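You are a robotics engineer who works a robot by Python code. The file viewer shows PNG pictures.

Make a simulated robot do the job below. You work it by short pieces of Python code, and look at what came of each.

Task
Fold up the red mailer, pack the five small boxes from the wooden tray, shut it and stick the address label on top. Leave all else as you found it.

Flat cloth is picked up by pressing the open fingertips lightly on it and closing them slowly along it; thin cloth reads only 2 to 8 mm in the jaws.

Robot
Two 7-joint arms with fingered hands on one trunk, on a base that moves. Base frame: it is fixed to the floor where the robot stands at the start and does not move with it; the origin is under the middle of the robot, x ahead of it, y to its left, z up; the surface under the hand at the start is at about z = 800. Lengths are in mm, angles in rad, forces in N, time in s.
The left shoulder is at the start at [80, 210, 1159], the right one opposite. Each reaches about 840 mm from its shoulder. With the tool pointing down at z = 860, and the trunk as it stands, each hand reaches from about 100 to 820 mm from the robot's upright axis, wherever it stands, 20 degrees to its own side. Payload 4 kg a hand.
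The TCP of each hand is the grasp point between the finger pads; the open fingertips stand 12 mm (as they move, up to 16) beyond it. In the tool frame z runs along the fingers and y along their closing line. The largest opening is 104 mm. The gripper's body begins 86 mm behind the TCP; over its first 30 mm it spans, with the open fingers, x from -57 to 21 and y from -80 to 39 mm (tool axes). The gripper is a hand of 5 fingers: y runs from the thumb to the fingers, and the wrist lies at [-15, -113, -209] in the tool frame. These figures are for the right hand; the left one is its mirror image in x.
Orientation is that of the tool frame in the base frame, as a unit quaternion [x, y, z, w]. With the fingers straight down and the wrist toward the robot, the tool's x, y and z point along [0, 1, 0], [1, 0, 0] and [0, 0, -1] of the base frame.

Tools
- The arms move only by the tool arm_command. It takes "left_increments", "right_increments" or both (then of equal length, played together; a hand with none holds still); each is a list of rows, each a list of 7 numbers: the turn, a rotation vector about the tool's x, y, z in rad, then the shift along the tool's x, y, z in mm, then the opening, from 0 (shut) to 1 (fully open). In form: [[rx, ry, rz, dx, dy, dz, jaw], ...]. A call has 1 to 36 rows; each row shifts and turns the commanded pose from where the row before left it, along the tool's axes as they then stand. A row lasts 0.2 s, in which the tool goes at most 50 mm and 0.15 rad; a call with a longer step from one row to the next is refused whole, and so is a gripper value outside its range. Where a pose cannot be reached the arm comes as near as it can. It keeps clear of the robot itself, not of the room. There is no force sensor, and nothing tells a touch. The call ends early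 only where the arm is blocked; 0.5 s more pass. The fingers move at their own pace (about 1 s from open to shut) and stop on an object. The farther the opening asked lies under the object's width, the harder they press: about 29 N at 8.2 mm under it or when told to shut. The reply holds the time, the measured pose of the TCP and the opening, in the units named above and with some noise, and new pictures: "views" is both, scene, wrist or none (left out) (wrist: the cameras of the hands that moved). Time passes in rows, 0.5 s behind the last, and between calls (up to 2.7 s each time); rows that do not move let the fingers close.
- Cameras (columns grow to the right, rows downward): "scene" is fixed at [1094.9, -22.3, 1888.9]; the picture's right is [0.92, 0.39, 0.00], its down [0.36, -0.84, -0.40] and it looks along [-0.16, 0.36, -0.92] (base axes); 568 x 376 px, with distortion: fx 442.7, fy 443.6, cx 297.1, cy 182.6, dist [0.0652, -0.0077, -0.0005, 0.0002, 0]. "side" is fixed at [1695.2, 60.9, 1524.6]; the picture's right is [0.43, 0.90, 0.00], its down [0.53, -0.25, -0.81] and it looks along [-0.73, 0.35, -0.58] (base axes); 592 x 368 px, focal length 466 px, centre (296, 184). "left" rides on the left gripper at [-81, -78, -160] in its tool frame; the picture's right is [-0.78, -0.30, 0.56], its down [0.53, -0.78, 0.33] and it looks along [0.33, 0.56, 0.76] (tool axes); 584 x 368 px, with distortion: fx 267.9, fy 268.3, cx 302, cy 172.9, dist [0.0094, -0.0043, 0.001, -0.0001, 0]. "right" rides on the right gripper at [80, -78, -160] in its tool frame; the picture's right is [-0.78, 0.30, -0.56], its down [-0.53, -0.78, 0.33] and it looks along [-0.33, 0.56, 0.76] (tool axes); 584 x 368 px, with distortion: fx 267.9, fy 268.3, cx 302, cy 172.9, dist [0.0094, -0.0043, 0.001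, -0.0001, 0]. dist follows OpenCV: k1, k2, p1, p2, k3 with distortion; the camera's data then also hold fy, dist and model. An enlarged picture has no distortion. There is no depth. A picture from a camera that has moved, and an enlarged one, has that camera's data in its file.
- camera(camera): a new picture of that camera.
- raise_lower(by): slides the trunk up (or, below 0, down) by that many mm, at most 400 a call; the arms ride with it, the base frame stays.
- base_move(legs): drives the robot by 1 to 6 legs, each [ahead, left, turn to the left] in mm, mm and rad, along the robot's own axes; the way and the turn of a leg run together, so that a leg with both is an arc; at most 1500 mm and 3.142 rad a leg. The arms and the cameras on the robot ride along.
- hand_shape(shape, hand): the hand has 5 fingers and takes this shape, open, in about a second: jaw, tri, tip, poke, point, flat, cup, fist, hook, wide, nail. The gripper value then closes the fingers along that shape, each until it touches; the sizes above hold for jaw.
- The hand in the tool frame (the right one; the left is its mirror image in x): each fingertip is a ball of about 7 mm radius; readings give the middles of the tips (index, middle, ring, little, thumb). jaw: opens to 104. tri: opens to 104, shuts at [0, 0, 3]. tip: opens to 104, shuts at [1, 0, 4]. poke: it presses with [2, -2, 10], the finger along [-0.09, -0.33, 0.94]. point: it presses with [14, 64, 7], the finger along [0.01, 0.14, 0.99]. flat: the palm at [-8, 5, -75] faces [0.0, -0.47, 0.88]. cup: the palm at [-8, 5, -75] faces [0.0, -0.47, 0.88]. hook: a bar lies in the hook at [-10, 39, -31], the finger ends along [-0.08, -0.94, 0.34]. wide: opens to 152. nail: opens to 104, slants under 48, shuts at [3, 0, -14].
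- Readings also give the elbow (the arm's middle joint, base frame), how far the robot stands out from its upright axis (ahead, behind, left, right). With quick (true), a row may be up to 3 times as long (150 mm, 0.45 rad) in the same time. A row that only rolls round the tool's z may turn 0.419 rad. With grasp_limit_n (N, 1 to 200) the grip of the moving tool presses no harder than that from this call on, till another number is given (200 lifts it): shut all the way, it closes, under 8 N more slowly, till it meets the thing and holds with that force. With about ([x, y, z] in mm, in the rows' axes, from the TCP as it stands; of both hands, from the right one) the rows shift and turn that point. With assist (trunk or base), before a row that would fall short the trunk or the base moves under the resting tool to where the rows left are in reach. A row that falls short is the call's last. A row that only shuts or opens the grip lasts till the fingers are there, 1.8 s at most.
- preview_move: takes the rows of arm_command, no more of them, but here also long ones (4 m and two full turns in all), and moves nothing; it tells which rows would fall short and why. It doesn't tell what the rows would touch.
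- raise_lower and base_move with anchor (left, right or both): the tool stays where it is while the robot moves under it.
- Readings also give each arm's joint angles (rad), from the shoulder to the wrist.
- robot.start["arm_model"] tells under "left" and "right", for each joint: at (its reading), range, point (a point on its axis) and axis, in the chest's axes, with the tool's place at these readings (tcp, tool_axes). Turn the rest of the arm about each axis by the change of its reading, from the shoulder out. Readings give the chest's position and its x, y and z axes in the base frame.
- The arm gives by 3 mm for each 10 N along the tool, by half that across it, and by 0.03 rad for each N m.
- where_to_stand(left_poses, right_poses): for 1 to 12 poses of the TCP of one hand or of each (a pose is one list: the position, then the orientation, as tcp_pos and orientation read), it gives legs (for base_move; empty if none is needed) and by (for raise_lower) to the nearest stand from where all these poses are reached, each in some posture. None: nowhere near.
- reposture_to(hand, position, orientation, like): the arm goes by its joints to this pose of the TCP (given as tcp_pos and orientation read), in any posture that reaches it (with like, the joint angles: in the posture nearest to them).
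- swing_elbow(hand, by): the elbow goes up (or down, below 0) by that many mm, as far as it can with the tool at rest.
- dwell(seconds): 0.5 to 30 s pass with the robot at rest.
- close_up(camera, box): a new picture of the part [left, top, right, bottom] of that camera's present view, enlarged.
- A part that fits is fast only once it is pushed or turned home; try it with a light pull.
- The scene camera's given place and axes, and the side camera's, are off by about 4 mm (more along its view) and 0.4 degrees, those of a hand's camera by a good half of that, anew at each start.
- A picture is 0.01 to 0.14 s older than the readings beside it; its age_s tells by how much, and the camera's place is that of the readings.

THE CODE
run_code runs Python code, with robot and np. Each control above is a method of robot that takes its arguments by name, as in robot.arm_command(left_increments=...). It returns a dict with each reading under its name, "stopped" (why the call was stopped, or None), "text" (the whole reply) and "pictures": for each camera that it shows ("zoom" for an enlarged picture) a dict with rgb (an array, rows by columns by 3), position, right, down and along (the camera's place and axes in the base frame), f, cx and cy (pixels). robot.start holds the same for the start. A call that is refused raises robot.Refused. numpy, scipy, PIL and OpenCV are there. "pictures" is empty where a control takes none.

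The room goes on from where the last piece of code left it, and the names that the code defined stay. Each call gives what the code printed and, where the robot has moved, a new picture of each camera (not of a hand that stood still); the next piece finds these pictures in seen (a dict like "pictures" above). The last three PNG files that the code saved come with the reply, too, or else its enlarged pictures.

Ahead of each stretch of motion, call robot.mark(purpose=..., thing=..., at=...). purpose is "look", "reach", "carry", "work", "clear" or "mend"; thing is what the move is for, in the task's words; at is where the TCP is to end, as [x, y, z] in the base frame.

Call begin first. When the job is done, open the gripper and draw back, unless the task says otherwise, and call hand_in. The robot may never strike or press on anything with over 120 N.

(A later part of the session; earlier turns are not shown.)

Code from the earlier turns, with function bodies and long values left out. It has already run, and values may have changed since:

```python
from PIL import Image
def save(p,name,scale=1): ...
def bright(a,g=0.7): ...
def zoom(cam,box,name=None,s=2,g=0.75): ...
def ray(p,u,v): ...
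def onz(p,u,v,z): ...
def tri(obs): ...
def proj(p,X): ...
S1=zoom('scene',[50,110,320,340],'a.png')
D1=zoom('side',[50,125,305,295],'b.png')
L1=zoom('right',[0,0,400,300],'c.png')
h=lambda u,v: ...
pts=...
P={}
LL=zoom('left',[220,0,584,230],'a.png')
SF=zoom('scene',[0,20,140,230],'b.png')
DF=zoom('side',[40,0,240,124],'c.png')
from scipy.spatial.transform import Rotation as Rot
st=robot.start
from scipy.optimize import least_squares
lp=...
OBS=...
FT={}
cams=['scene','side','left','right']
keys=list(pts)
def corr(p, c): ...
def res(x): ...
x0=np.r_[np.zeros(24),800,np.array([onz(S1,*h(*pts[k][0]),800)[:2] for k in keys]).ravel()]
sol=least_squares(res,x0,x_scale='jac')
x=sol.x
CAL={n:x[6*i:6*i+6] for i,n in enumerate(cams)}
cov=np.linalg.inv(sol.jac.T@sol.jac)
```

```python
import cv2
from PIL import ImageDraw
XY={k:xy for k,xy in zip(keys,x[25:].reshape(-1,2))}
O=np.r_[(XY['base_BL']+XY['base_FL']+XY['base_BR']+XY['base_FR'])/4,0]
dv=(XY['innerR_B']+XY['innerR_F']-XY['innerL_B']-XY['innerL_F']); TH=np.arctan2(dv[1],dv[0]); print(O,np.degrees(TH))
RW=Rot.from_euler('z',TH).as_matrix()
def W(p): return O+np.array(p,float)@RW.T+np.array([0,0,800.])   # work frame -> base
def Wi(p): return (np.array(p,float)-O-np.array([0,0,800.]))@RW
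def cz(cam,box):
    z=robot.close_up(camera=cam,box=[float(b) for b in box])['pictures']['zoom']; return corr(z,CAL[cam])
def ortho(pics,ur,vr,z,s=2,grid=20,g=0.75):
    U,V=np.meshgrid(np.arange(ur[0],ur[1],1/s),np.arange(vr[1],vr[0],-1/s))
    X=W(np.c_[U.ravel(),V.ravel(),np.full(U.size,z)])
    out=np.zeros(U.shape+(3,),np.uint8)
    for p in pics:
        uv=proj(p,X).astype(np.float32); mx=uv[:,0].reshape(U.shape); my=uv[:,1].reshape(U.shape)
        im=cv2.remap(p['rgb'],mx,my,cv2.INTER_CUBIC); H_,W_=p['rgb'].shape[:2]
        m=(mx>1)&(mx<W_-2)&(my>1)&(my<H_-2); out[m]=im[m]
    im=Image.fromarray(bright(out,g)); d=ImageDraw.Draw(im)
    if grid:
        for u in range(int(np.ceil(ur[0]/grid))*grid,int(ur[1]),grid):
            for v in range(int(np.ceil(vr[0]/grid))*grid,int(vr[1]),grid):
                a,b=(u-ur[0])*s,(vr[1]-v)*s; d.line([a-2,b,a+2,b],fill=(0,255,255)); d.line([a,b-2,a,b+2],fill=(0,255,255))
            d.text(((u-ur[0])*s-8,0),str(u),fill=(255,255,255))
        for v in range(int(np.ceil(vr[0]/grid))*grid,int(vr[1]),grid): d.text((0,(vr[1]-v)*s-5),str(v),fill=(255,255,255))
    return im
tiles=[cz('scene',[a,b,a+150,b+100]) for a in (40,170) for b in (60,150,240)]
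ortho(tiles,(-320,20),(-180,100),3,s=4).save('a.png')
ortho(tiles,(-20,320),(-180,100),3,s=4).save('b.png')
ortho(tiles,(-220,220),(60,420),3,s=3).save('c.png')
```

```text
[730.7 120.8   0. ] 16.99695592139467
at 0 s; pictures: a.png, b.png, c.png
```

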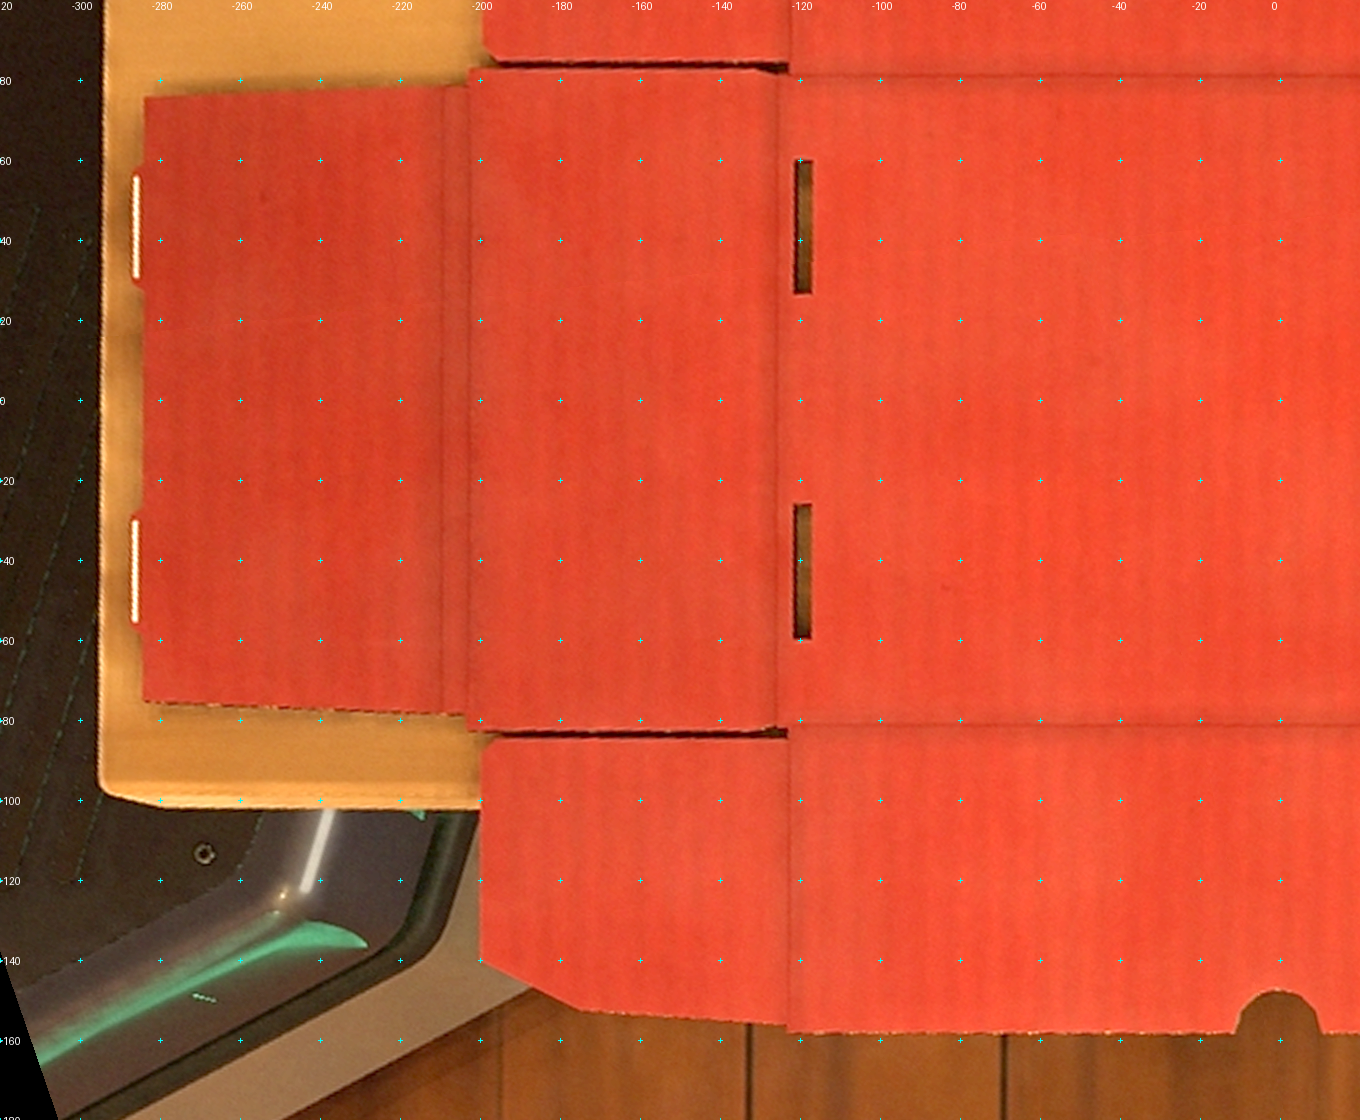

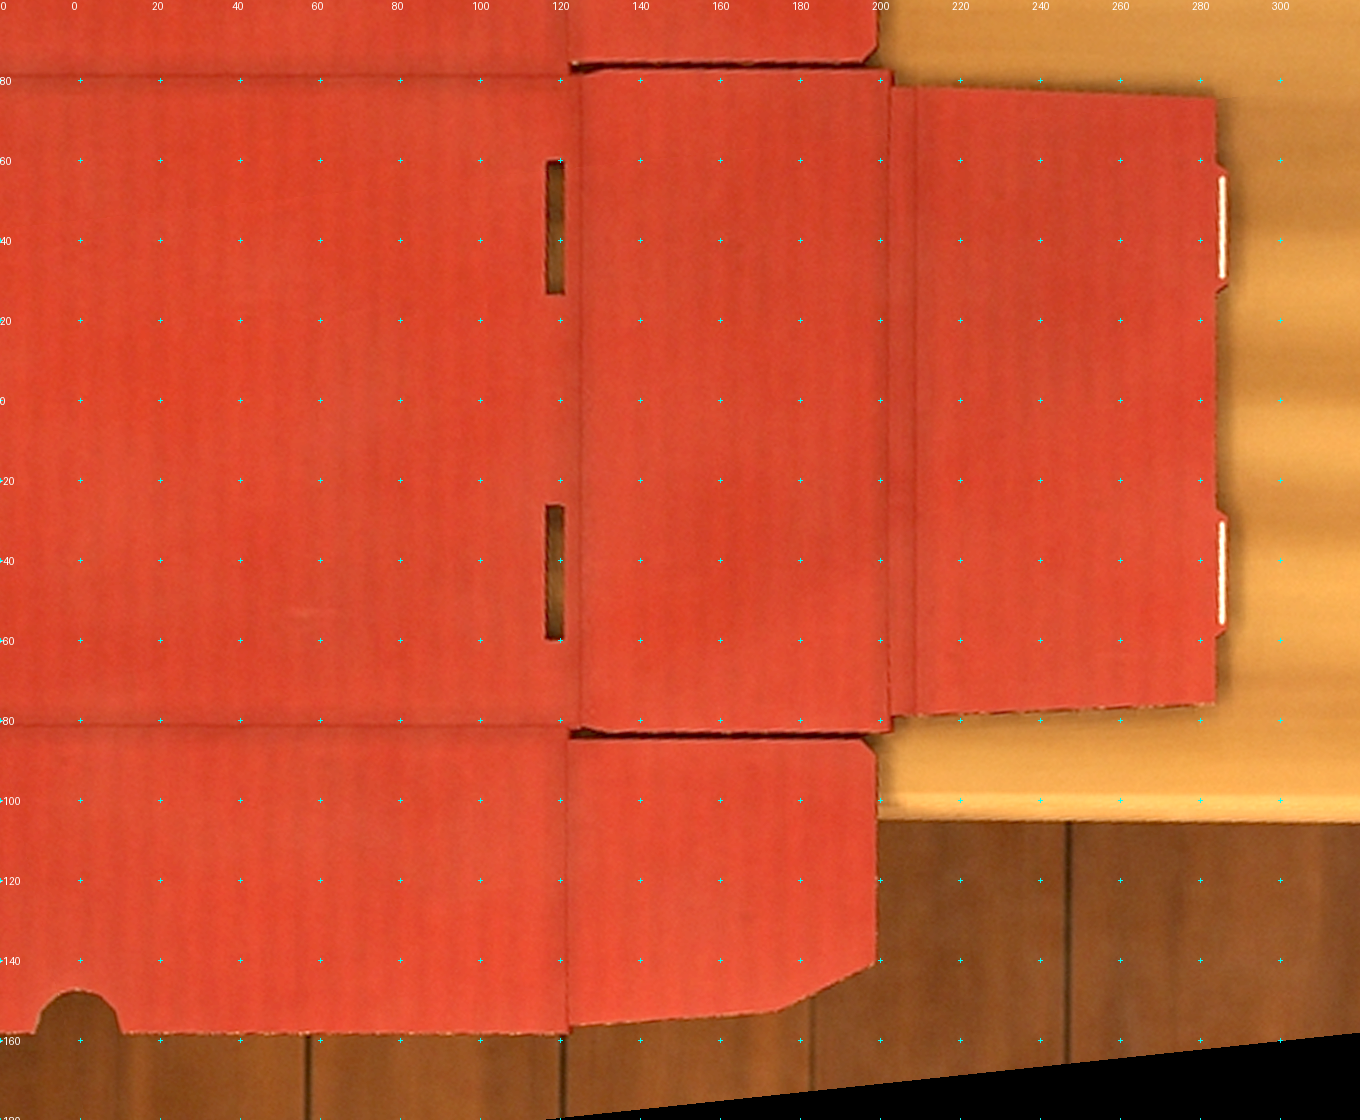

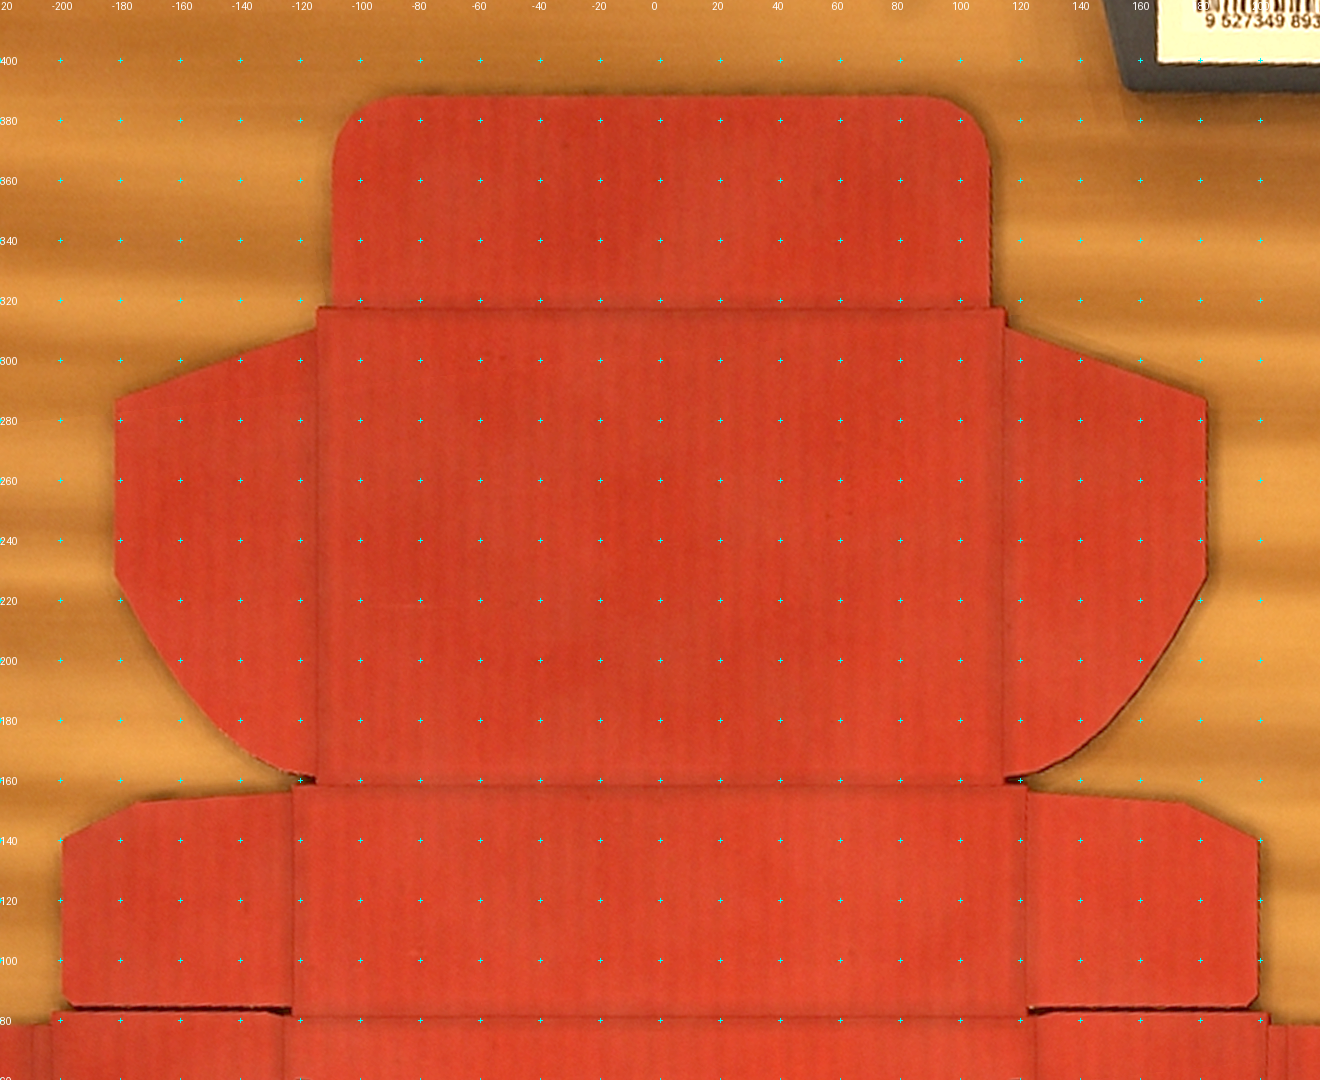

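```python
HS=cz('scene',[0,0,125,90]); save(bright(HS['rgb']),'a.png',2)
HD=cz('side',[130,0,260,80]); save(bright(HD['rgb']),'b.png',2)
full=cz('side',[0,0,300,368]); save(bright(full['rgb'],.55),'c.png',2)
```

```text
at 0 s; pictures: a.png, b.png, c.png
```

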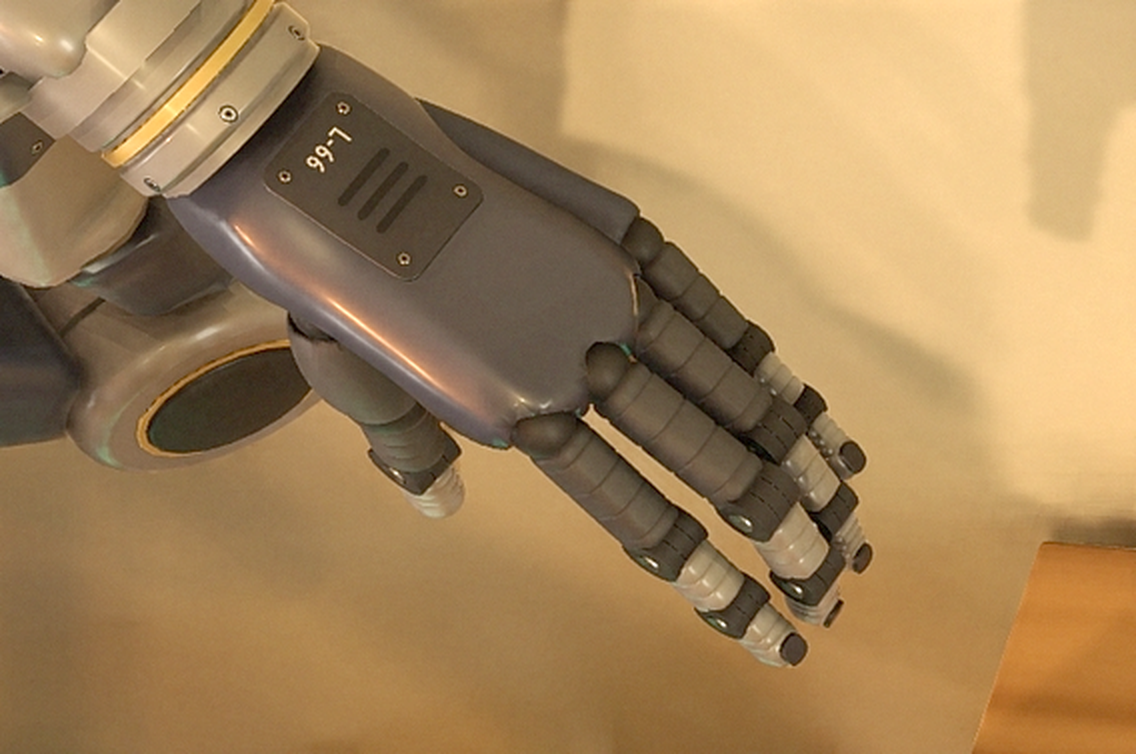

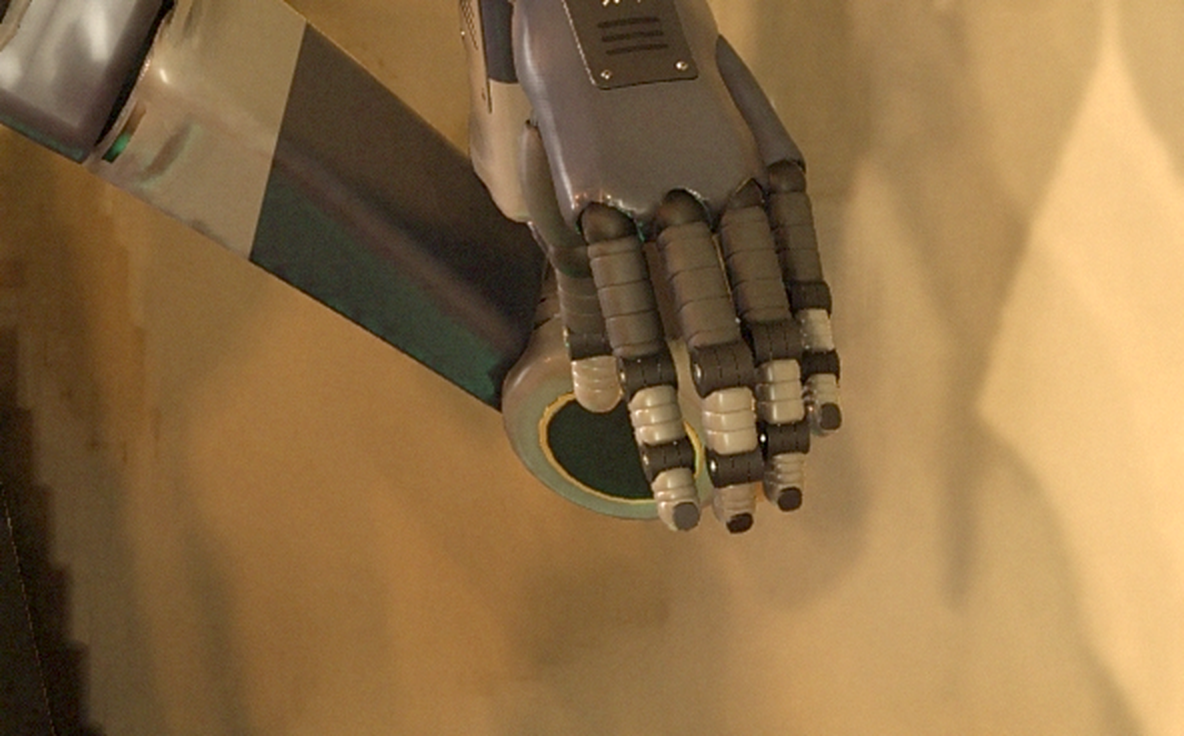

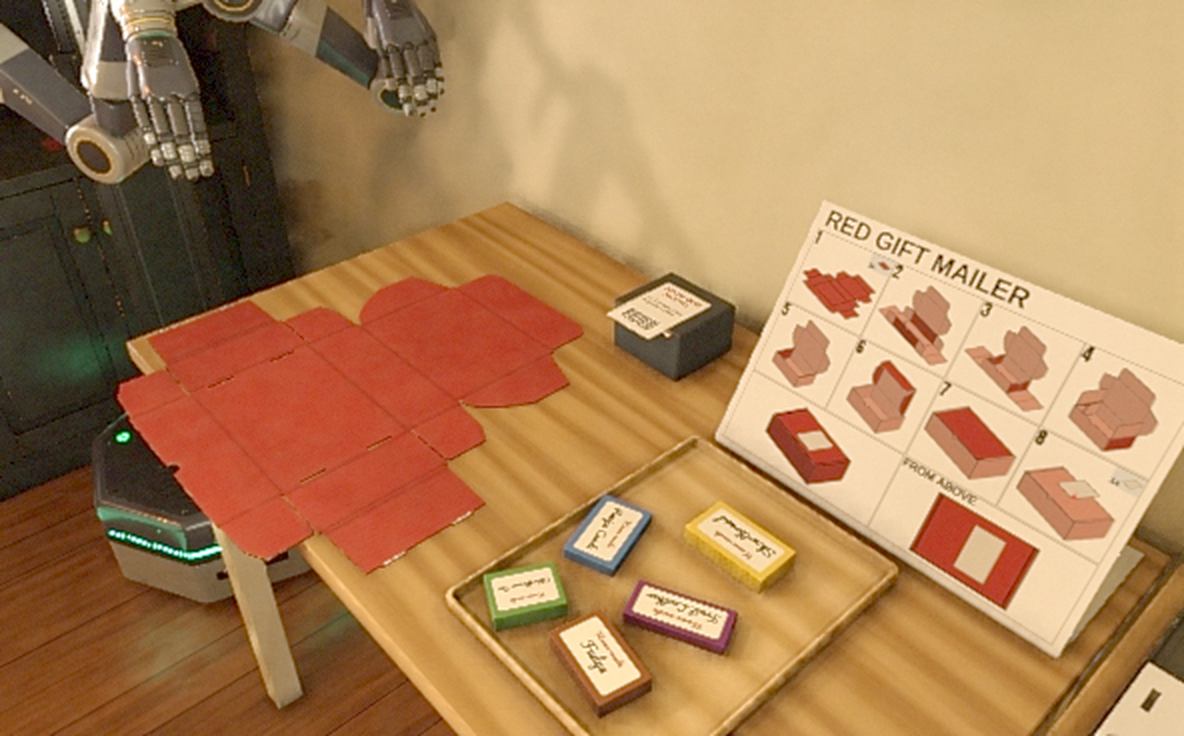

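```python
RL=Rot.from_quat(st['left_orientation']).as_matrix(); TL=np.array(st['left_tcp_pos'])
hp={'iMCP':((545,437),(607,225)),'iPIP':((667,548),(648,372)),'iDIP':((735,607),(667,457)),'inail':((793,649),(685,516)),
'mMCP':((610,370),(682,213)),'mPIP':((758,502),(722,367)),'mDIP':((808,575),(735,467)),'mnail':((833,612),(739,522)),
'rMCP':((640,300),(745,197)),'rPIP':((778,428),(772,338)),'rDIP':((832,508),(785,437)),'rnail':((862,557),(789,498)),
'lMCP':((642,240),(787,178)),'lPIP':((750,345),(811,295)),'lDIP':((803,404),(821,362)),'lnail':((851,457),(828,415)),
'tIP':((415,462),(590,345)),'ttip':((440,498),(598,390)),'scr1':((404,259),(606,76)),'scr2':((461,190),(683,65))}
for k,(a,b) in hp.items():
    X,e=tri([(HS,*h(*a)),(HD,*h(*b))]); print(k,(X-TL)@RL,e)
print('thumb tip',st['left_fingertips'][4])
TS=cz('scene',[320,150,470,310]); TD=cz('side',[215,215,455,368]); save(bright(TS['rgb']),'a.png',2); save(bright(TD['rgb']),'b.png',2)
LS=cz('scene',[245,72,340,135]); LD=cz('side',[290,125,384,190]); save(bright(LS['rgb']),'c.png',2)
print('table corners', Wi(tri([(corr(SF,CAL['scene']),*h(449,164)),(full,*h(511,202))])[0]))
print('leg foot',Wi(onz(full,*h(278,707),0)),Wi(onz(full,*h(302,696),0)))
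print('robot in work frame',Wi([0,0,800]))
print('cupboard foot',Wi(onz(full,*h(0,500),0)),Wi(onz(full,*h(90,462),0)))
```

```text
iMCP [-13.5  34.6 -79.2] [0.4, 0.4]
iPIP [ -9.7  47.8 -36.9] [0.8, 0.8]
iDIP [ -8.1  55.9 -12.6] [0.0, 0.0]
inail [-6.8 66.2  3. ] [0.3, 0.3]
mMCP [  9.5  39.9 -81.7] [0.2, 0.2]
mPIP [  9.8  65.8 -41.6] [0.1, 0.1]
mDIP [10.4 66.2 -9.9] [0.1, 0.1]
mnail [10.5 65.7  7.8] [0.5, 0.5]
rMCP [ 31.5  34.5 -82.4] [0.4, 0.4]
rPIP [ 28.6  61.9 -47.4] [1.0, 1.0]
rDIP [ 28.2  65.4 -16.9] [0.5, 0.5]
rnail [27.  67.3  2. ] [0.4, 0.4]
lMCP [ 48.3  24.3 -83.3] [0.3, 0.3]
lPIP [ 47.2  43.5 -52.5] [0.5, 0.5]
lDIP [ 45.9  52.5 -34.3] [0.6, 0.6]
lnail [ 43.1  64.  -21.2] [0.4, 0.4]
tIP [ -2.2 -53.2 -13.8] [0.3, 0.3]
ttip [ -1.7 -54.2   2.1] [0.3, 0.3]
scr1 [   0.7    1.1 -114.1] [0.6, 0.6]
scr2 [  25.1    1.7 -114.8] [0.4, 0.4]
thumb tip [0.1, -58.5, 2.0]
table corners [-293.4  563.4   -5.2]
leg foot [-241.3  -72.2 -800. ] [-232.6  -28.1 -800. ]
robot in work frame [-734.1   98.1    0. ]
cupboard foot [-1175.4  -291.1  -800. ] [-1171.2   -90.7  -800. ]
at 0 s; pictures: a.png, b.png, c.png
```

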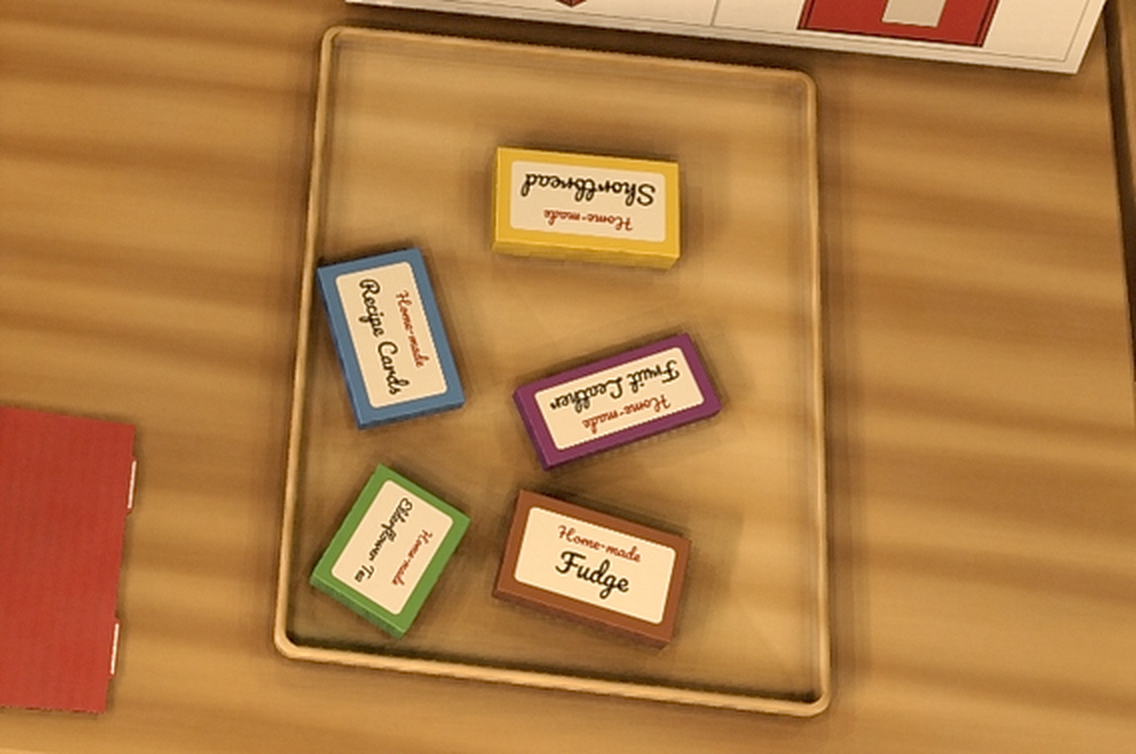

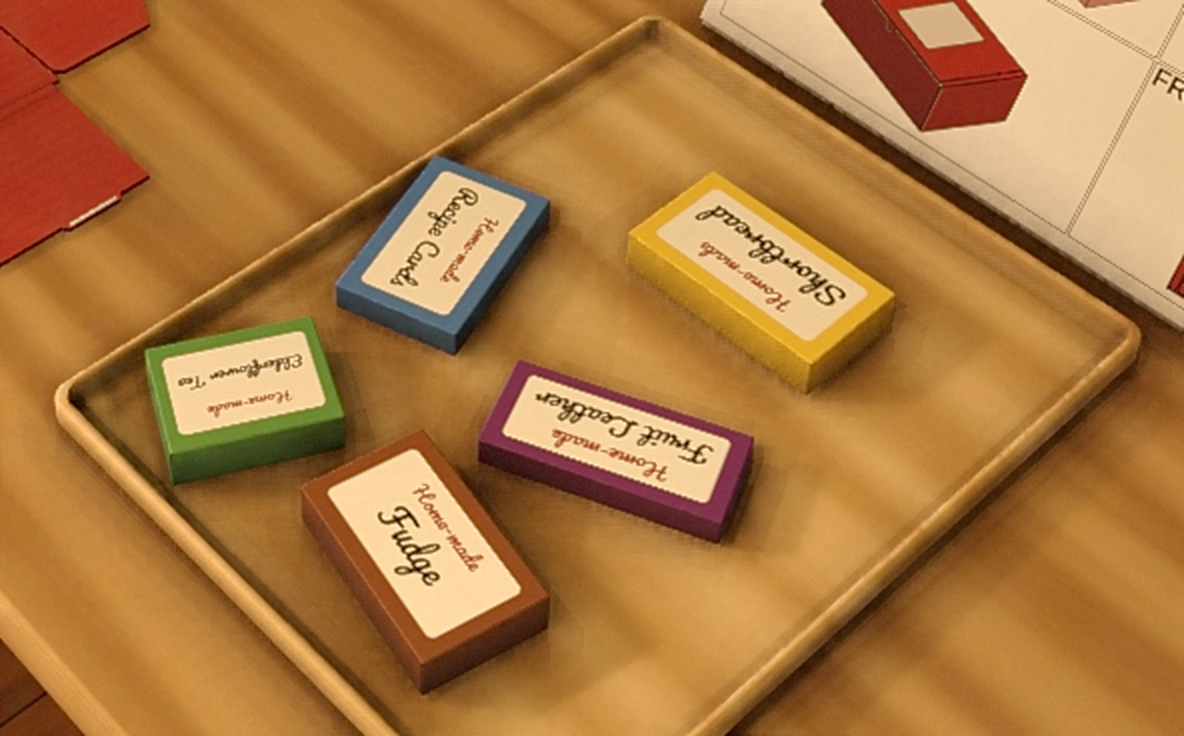

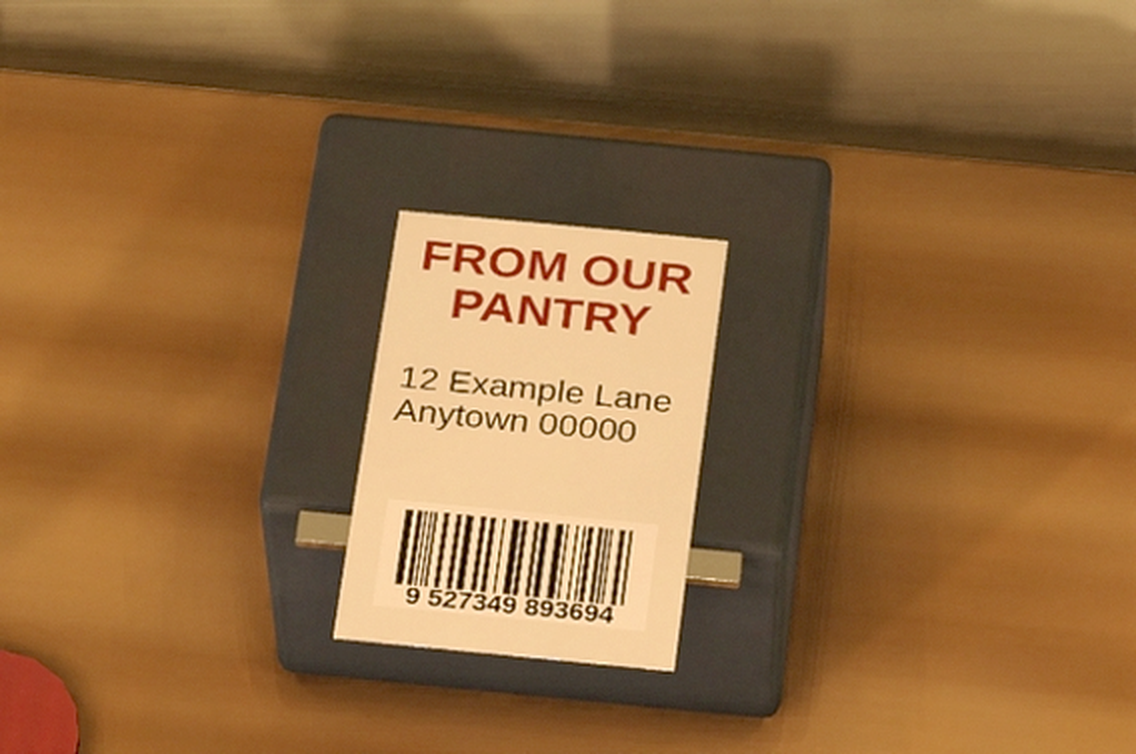

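```python
bx={'yellow':[((498,148),(714,172)),((678,162),(895,294)),((679,256),(810,364)),((495,241),(629,234))],
'blue':[((318,268),(437,156)),((417,248),(550,199)),((465,400),(455,334)),((363,422),(336,287))],
'purple':[((515,387),(520,361)),((686,334),(753,437)),((721,402),(722,521)),((546,459),(479,441))],
'green':[((380,465),(312,317)),((471,517),(345,417)),((403,629),(170,456)),((311,575),(145,349))],
'brown':[((521,490),(424,431)),((690,540),(549,595)),((669,640),(421,665)),((495,589),(302,485))]}
ITEMS={}
for k,c in bx.items():
    Q=np.array([Wi(tri([(TS,*h(*a)),(TD,*h(*b))])[0]) for a,b in c]); zt=Q[:,2].mean()
    Q=np.array([Wi(onz(TS,*h(*a),800+zt)) for a,b in c])
    e1=(Q[1]-Q[0]+Q[2]-Q[3])/2; e2=(Q[3]-Q[0]+Q[2]-Q[1])/2
    if np.linalg.norm(e1)<np.linalg.norm(e2): e1,e2=e2,e1
    ITEMS[k]=dict(c=Q.mean(0),L=np.linalg.norm(e1),Wd=np.linalg.norm(e2),ang=np.degrees(np.arctan2(e1[1],e1[0])))
    print(k,ITEMS[k])
for nm,top,bot in [('yellow',(810,364),(808,392)),('blue',(455,334),(455,354)),('purple',(722,521),(720,542)),('green',(170,456),(174,483)),('brown',(421,665),(424,692))]:
    T=onz(TD,*h(*top),800+ITEMS[nm]['c'][2]); zs=np.arange(-5,30,.25); uv=proj(TD,np.c_[np.tile(T[:2],(len(zs),1)),800+zs]); print(nm,'bottom z',zs[np.argmin(np.linalg.norm(uv-h(*bot),axis=1))])
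for a,b in [((325,32),(648,20)),((283,650),(62,395)),((810,76),(1133,330))]: print('tray',Wi(tri([(TS,*h(*a)),(TD,*h(*b))])[0]))
LAB=np.array([Wi(tri([(LS,*h(*a)),(LD,*h(*b))])[0]) for a,b in [((399,210),(561,185)),((728,241),(799,313)),((675,671),(447,503)),((333,638),(211,362))]]); print('label',LAB)
for a,b in [((296,545),(254,306)),((740,583),(563,487)),((325,117),(577,127)),((830,162),(940,316)),((782,550),(621,484))]: print('disp',Wi(tri([(LS,*h(*a)),(LD,*h(*b))])[0]))
print('disp foot',Wi(onz(LS,*h(283,672),800)),Wi(onz(LS,*h(778,716),800)))
CS=cz('scene',[345,35,555,175]); CD=cz('side',[355,95,592,330])
for a,b in [((109,35),(621,16)),((26,617),(449,386)),((862,701),(987,733))]: print('card',Wi(tri([(CS,*h(*a)),(CD,*h(*b))])[0]))
# label place on the card's top view
Hm=cv2.getPerspectiveTransform(np.float32([[270,399],[720,442],[633,683],[199,640]]),np.float32([[-127,83],[127,83],[127,-83],[-127,-83]]))
print(cv2.perspectiveTransform(np.float32([[[451,457],[584,468],[528,635],[398,622]]]),Hm))
```

```text
yellow {'c': array([518.3, 221.5,  25.6]), 'L': np.float64(99.42217885915899), 'Wd': np.float64(55.748826686036686), 'ang': np.float64(1.1190739759998558)}
blue {'c': array([415.6, 136. ,  19.4]), 'L': np.float64(88.84999803409809), 'Wd': np.float64(55.885590883404504), 'ang': np.float64(-70.6823331415102)}
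purple {'c': array([537.3, 114.6,  18.2]), 'L': np.float64(99.5541719277034), 'Wd': np.float64(41.02765144326964), 'ang': np.float64(23.836866783026455)}
green {'c': array([421.5,  19.5,  24.7]), 'L': np.float64(68.97082081477376), 'Wd': np.float64(53.0550763751451), 'ang': np.float64(-117.55017973792762)}
brown {'c': array([524.5,  20.9,  25.2]), 'L': np.float64(88.99164196274364), 'Wd': np.float64(53.75345195271972), 'ang': np.float64(-10.850104421943854)}
yellow bottom z 8.75
blue bottom z 7.25
purple bottom z 5.5
green bottom z 8.25
brown bottom z 9.0
tray [368.8 316.3  12. ]
tray [371.2 -35.7  16.2]
tray [642.8 312.9  19.6]
label [[175.9 470.4  76.3]
 [251.9 469.9  76.1]
 [251.4 356.1  75.2]
 [175.3 356.8  74.9]]
disp [164.  380.5  74.5]
disp [263.3 380.3  74.6]
disp [155.2 497.4  72.5]
disp [273.  495.   74.7]
disp [271.9 389.4  75.4]
disp foot [155.2 390.8   0. ] [273.  391.3   0. ]
card [380.9 491.5 264.9]
card [380.4 340.5   8.3]
card [799.4 338.4   7.1]
[[[-17.2  56.6]
  [ 57.9  57.8]
  [ 58.6 -57.2]
  [-17.1 -57.1]]]
at 0 s; pictures: 030_zoom.png, 031_zoom.png
```

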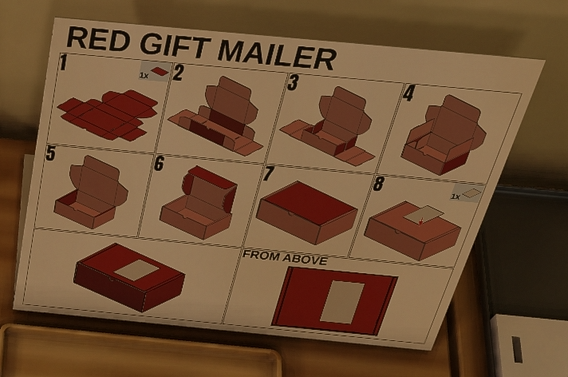

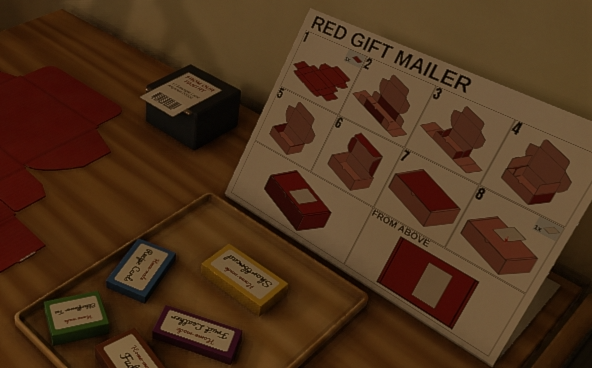

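```python
LIB=r'''
import numpy as np, cv2
from scipy.spatial.transform import Rotation as Rot, Slerp
from scipy.interpolate import PchipInterpolator
from PIL import Image, ImageDraw
rad=np.radians
def Rx(a): return Rot.from_euler('x',a,degrees=True).as_matrix()
def Ry(a): return Rot.from_euler('y',a,degrees=True).as_matrix()
def Rz(a): return Rot.from_euler('z',a,degrees=True).as_matrix()
R_DOWN=np.array([[0,1,0],[1,0,0],[0,0,-1.]]).T
def ori(head,tilt=0,roll=0):
    # work frame. head: heading of the hand (deg from +u); tilt: 0 fingers down, 90 fingers level ahead; roll about the heading line
    return Rz(head)@Rx(roll)@Ry(-tilt)@R_DOWN
# ---------- arm
def fk(side,q):
    m=robot.start['arm_model'][side]; R=np.eye(3); t=np.zeros(3); ax=[];pt=[]
    for i in range(7):
        a=R@np.array(m['axis'][i]); a/=np.linalg.norm(a); p=R@np.array(m['point'][i])+t; ax.append(a);pt.append(p)
        Q=Rot.from_rotvec(a*(q[i]-m['at'][i])).as_matrix(); R=Q@R; t=Q@(t-p)+p
    return R@np.array(m['tcp'])+t, R@np.array(m['tool_axes']).T, np.array(ax), np.array(pt)
def chest(stand):
    u,v,hd,lift=stand; return np.array([u,v,359+lift]),Rz(hd)
def ik(side,stand,p,R,q0,it=60):
    c,C=chest(stand); p=(np.array(p)-c)@C; R=C.T@R; q=np.array(q0,float)
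    rg=np.array(robot.start['arm_model'][side]['range']); mid=rg.mean(1); hw=(rg[:,1]-rg[:,0])/2
    for k in range(it):
        P,A,ax,pt=fk(side,q); e=np.r_[(p-P)/300,Rot.from_matrix(R@A.T).as_rotvec()]
        J=np.vstack([np.cross(ax,P-pt).T/300,ax.T]); s=(q-mid)/hw; w=1/(1+30*np.clip(abs(s)-.8,0,1)**1*5)
        Jw=J*w; Ji=(w[:,None]*Jw.T)@np.linalg.inv(Jw@Jw.T+1e-4*np.eye(6))
        dq=Ji@e+(np.eye(7)-np.linalg.pinv(J)@J)@(-0.15*s**5/hw)*(k<it-6)
        n=np.abs(dq).max(); q=np.clip(q+dq*min(1,.25/max(n,1e-9)),rg[:,0],rg[:,1])
        if n<2e-3 and np.linalg.norm(e)<1e-3: break
    P,A,ax,pt=fk(side,q)
    return q,np.linalg.norm(p-P),np.linalg.norm(Rot.from_matrix(R@A.T).as_rotvec()),pt@C.T+c
# ---------- mailer
ANG0=dict(F=0,B=0,eFL=0,eFR=0,eBL=0,eBR=0,sL=0,sR=0,pL=0,pR=0,iL=0,iR=0,lid=0,wL=0,wR=0,tuck=0)
def _defs():
    D=[('base',None,None,None,[(-125.3,-81.3),(125.3,-81.3),(125.3,81.3),(-125.3,81.3)]),
       ('F','base',(0,-81.3),(-1,0),[(-122.3,-81.3),(122.3,-81.3),(122.3,-158),(10.5,-158),(7.4,-150.6),(0,-147.5),(-7.4,-150.6),(-10.5,-158),(-122.3,-158)]),
       ('B','base',(0,81.3),(1,0),[(-122.3,81.3),(122.3,81.3),(122.3,158.3),(-122.3,158.3)]),
       ('lid','B',(0,158.3),(1,0),[(-114.5,158.3),(114.5,158.3),(114.5,317.3),(-114.5,317.3)]),
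       ('tuck','lid',(0,317.3),(1,0),[(-109.5,317.3),(109.5,317.3),(109.5,366),(106.5,377),(98.5,385),(87.5,388),(-87.5,388),(-98.5,385),(-106.5,377),(-109.5,366)])]
    for s,n in((-1,'L'),(1,'R')):
        f=lambda L,t=1:[(s*a,t*b) for a,b in L]; ax=(0,-s)
        ear=[(122.3,84.5),(195.5,84.5),(199.5,88.5),(199.5,141),(175,152.5),(122.3,156)]
        D+=[('eF'+n,'F',(s*122.3,0),ax,f(ear,-1)),('eB'+n,'B',(s*122.3,0),ax,f(ear)),
            ('s'+n,'base',(s*125.3,0),ax,f([(125.3,-83),(202.5,-83),(202.5,83),(125.3,83)])),
            ('p'+n,'s'+n,(s*202.5,0),ax,f([(202.5,-79),(209,-79),(209,79),(202.5,79)])),
            ('i'+n,'p'+n,(s*209,0),ax,f([(209,-79),(284,-76),(284,-58),(287.5,-56),(287.5,-30),(284,-28),(284,28),(287.5,30),(287.5,56),(284,58),(284,76),(209,79)])),
            ('w'+n,'lid',(s*114.5,0),ax,f([(114.5,161),(127,163.5),(140,170.5),(150,179.5),(160,191),(171,208),(182,228),(182,287),(114.5,311)]))]
    return D
DEFS=_defs()
def frames(B):
    T={}
    for n,par,pt,ax,poly in DEFS:
        if par is None: T[n]=(Rz(B['yaw'])@Rx(B.get('rx',0))@Ry(B.get('ry',0)),np.array([B['u'],B['v'],1.5+B.get('z',0)]))
        else:
            R,t=T[par]; Q=Rot.from_rotvec(np.r_[ax,0]*rad(B[n])).as_matrix(); c=np.r_[pt,0.]
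            T[n]=(R@Q,R@(c-Q@c)+t)
    return T
def panels(B):
    T=frames(B); return {n:np.c_[np.array(poly),np.zeros(len(poly))]@T[n][0].T+T[n][1] for n,_,_,_,poly in DEFS}
def onpanel(B,n,p): R,t=frames(B)[n]; return R@np.array(p,float)+t
def polydist(poly,P2):
    poly=np.array(poly,float); a=poly; b=np.roll(poly,-1,0); d=b-a
    t=np.clip(((P2[:,None]-a)*d).sum(2)/(d*d).sum(1),0,1); dist=np.linalg.norm(P2[:,None]-a-t[...,None]*d,axis=2).min(1)
    y=P2[:,1][:,None]; x=P2[:,0][:,None]
    with np.errstate(all='ignore'): ins=(((a[:,1]>y)!=(b[:,1]>y))&(x<a[:,0]+(y-a[:,1])*d[:,0]/d[:,1])).sum(1)%2==1
    return np.where(ins,0,dist)
# ---------- hand (right; the left is mirrored in x)
MCP=np.array([[13,28,-80],[-9,33,-83],[-30,28,-83],[-48,18,-84.]]); LEN=np.array([[45,26,18],[49,30,17],[47,30,17],[38,23,17.]])
TIPS={'jaw':(np.array([[6,59,3],[-11,59,4],[-28,60,0],[-43,57,-19],[0,-60,2.]]),np.array([[6,7,4],[-11,7,4],[-27,8,0],[-42,10,-12],[0,-8,3.]])),
      'point':(np.array([[14,63,0],[-9,-5,-45],[-27,-7,-47],[-43,-8,-53],[5,-12,-20.]]),)*2}
def finger(i,tip):
    m=MCP[i]; d=tip-m; L=np.linalg.norm(d); e=d/L; n=np.cross(e,[1.,0,0]); n/=np.linalg.norm(n)
    best=None
    for b in np.linspace(0,1.9,60):
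        an=np.array([0,-b,-1.7*b]); v=np.cumsum(np.c_[np.cos(an),np.sin(an)]*LEN[i][:,None],0)
        if np.linalg.norm(v[-1])<=L: break
    ph=-np.arctan2(v[-1,1],v[-1,0]); v=v@np.array([[np.cos(ph),np.sin(ph)],[-np.sin(ph),np.cos(ph)]])*L/np.linalg.norm(v[-1])
    return [m]+[m+a*e+c*n for a,c in v]
_hc={}
def hand(side,shape='jaw',jaw=1.):
    key=(side,shape,round(jaw,2))
    if key in _hc: return _hc[key]
    o,c=TIPS[shape]; tips=c+(o-c)*jaw; S=[];N=[]
    def cap(a,b,r1,r2,name,n=None):
        a=np.array(a,float);b=np.array(b,float); n=n or max(2,int(np.linalg.norm(b-a)/7)+1)
        for t in np.linspace(0,1,n): S.append(np.r_[a+(b-a)*t,r1+(r2-r1)*t]); N.append(name)
    for i,nm in enumerate(['index','middle','ring','little']):
        J=finger(i,tips[i]); cap(J[0],J[1],10,9,nm+'1'); cap(J[1],J[2],9,8,nm+'2'); cap(J[2],J[3],8,7,nm+'3'); N[-1]=nm+'tip'
        cap(MCP[i]+[0,-6,-2],[-15+(MCP[i][0]+17)*.6,-50,-130],13,20,'palm',8)
    b=np.array([5,-48,-102.]); t=tips[4]; d=t-b; L=np.linalg.norm(d); e=d/L; n=-np.cross(e,[1.,0,0]); bow=np.sqrt(max(108**2-L**2,0))*.3
    m1=b+d*.45+n*bow; m2=b+d*.78+n*bow*.6
    cap(b,m1,15,12,'thumb1'); cap(m1,m2,11,9,'thumb2'); cap(m2,t,9,7,'thumb3'); N[-1]='thumbtip'
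    cap([-15,-62,-141],[-15,-113,-209],34,45,'wrist',6); cap([30,-78,-160],[80,-78,-160],12,22,'cam',4)
    S=np.array(S)
    if side=='left': S[:,0]*=-1
    _hc[key]=(S,N); return S,N
def tip(side,shape,jaw,i):
    o,c=TIPS[shape]; t=(c+(o-c)*jaw)[i].copy()
    if side=='left': t[0]*=-1
    return t
def spheres(side,p,R,shape='jaw',jaw=1.):
    S,N=hand(side,shape,jaw); return np.c_[S[:,:3]@R.T+p,S[:,3]],N
BLOCKS={'table':([-295,-98,-28],[900,563,0]),'apron':([-265,-72,-110],[870,540,-28]),'disp':([155,389,0],[273,497,75]),'card':([380,340,0],[800,560,265]),'wall':([-2000,575,-800],[2000,700,1500])}
def clear(S,N,B,lim=12,other=None):
    out={}; T=frames(B)
    for n,_,_,_,poly in DEFS:
        R,t=T[n]; L=(S[:,:3]-t)@R; d=np.hypot(polydist(poly,L[:,:2]),L[:,2])-S[:,3]-1.5; i=d.argmin()
        if d[i]<lim: out[n]=(round(float(d[i]),1),N[i])
    for n,(lo,hi) in BLOCKS.items():
        d=np.linalg.norm(np.maximum(np.maximum(np.array(lo)-S[:,:3],S[:,:3]-np.array(hi)),0),axis=1)-S[:,3]; i=d.argmin()
        if d[i]<lim: out[n]=(round(float(d[i]),1),N[i])
    if other is not None:
        S2,N2=other; d=np.linalg.norm(S[:,None,:3]-S2[None,:,:3],axis=2)-S[:,3][:,None]-S2[:,3][None]; i,j=np.unravel_index(d.argmin(),d.shape)
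        if d[i,j]<lim+25: out['other']=(round(float(d[i,j]),1),N[i]+'/'+N2[j])
    return out
def draw(B,hands,az=-90,el=30,c=(0,0,60),s=1.0,size=(500,400),text=''):
    e=np.array([np.cos(rad(az))*np.cos(rad(el)),np.sin(rad(az))*np.cos(rad(el)),np.sin(rad(el))]); r=np.array([-np.sin(rad(az)),np.cos(rad(az)),0]); up=np.cross(e,r)
    pr=lambda X:np.c_[size[0]/2+s*((X-c)@r),size[1]/2-s*((X-c)@up)]
    im=np.full((size[1],size[0],3),255,np.uint8)
    lo,hi=BLOCKS['table']; cv2.fillPoly(im,[pr(np.array([[lo[0],lo[1],0],[hi[0],lo[1],0],[hi[0],hi[1],0],[lo[0],hi[1],0.]])).astype(np.int32)],(235,215,170))
    for n,P in panels(B).items(): cv2.polylines(im,[pr(P).astype(np.int32)],True,(220,0,0),1,cv2.LINE_AA)
    for k,(S,N) in enumerate(hands):
        for i in np.argsort(S[:,:3]@e):
            q=tuple(pr(S[i:i+1,:3])[0].astype(int).tolist()); cv2.circle(im,q,int(S[i,3]*s),[(150,170,240),(150,220,160)][k%2],-1); cv2.circle(im,q,int(S[i,3]*s),(90,90,90),1,cv2.LINE_AA)
    for n,P in panels(B).items(): cv2.polylines(im,[pr(P).astype(np.int32)],True,(220,0,0),1,cv2.LINE_AA)
    cv2.putText(im,text,(4,14),0,.45,(0,0,0),1); return im
'''
open('lib.py','w').write(LIB); exec(LIB)
B=dict(ANG0,u=0,v=0,yaw=0)
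print(np.array(finger(1,np.array([-11,59,4.]))),np.array(finger(1,np.array([-11,7,4.]))))
im=Image.fromarray(bright(full['rgb'],.55)); d=ImageDraw.Draw(im)
for cu,cv_ in[(-734,98),(-700,-230)]:
    a=np.linspace(0,6.29,40); d.line([tuple(x) for x in proj(full,W(np.c_[cu+300*np.cos(a),cv_+300*np.sin(a),np.full(40,-800)]))],fill=(0,255,255))
im.resize((1184,736)).save('a.png')
pv=robot.preview_move(right_increments=[[0,0,0.3,20,30,40,1]]); print(pv)
r=robot.camera(camera='right'); save(bright(r['pictures']['right']['rgb'],.6),'b.png',2)
pr_=r['pictures']['right']
for uv in [(440,157),(335,160),(583,300),(583,200),(450,367),(583,367),(330,367)]: print(uv,Wi(onz(pr_,*uv,0)))
```

```text
[[ -9.   33.  -83. ]
 [-10.   60.9 -42.5]
 [-10.7  63.6 -12.4]
 [-11.   59.    4. ]] [[ -9.   33.  -83. ]
 [-10.   34.1 -33.8]
 [-10.7  19.9  -7.2]
 [-11.    7.    4. ]]
{'stopped': None, 'text': 'every row is in reach\nright fingertips at the last pose, as now bent (base frame): [[548.0, 96.0, 1002.0], [544.0, 80.0, 1001.0], [539.0, 63.0, 1005.0], [533.0, 50.0, 1024.0], [434.0, 125.0, 1003.0]]', 'every row is in reach': '', 'right fingertips at the last pose, as now bent (base frame)': [[548.0, 96.0, 1002.0], [544.0, 80.0, 1001.0], [539.0, 63.0, 1005.0], [533.0, 50.0, 1024.0], [434.0, 125.0, 1003.0]], 'pictures': {}}
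(440, 157) [ 1043.2 -2207.7  -800. ]
(335, 160) [ 539.7 -865.2 -800. ]
(583, 300) [  -79.2 -5189.5  -800. ]
(583, 200) [ 1968.1 -7703.8  -800. ]
(450, 367) [ -641.1 -1837.8  -800. ]
(583, 367) [ -773.5 -4336.8  -800. ]
(330, 367) [-588.2 -839.8 -800. ]
at 0 s; pictures: scene, side, a.png, b.png
```

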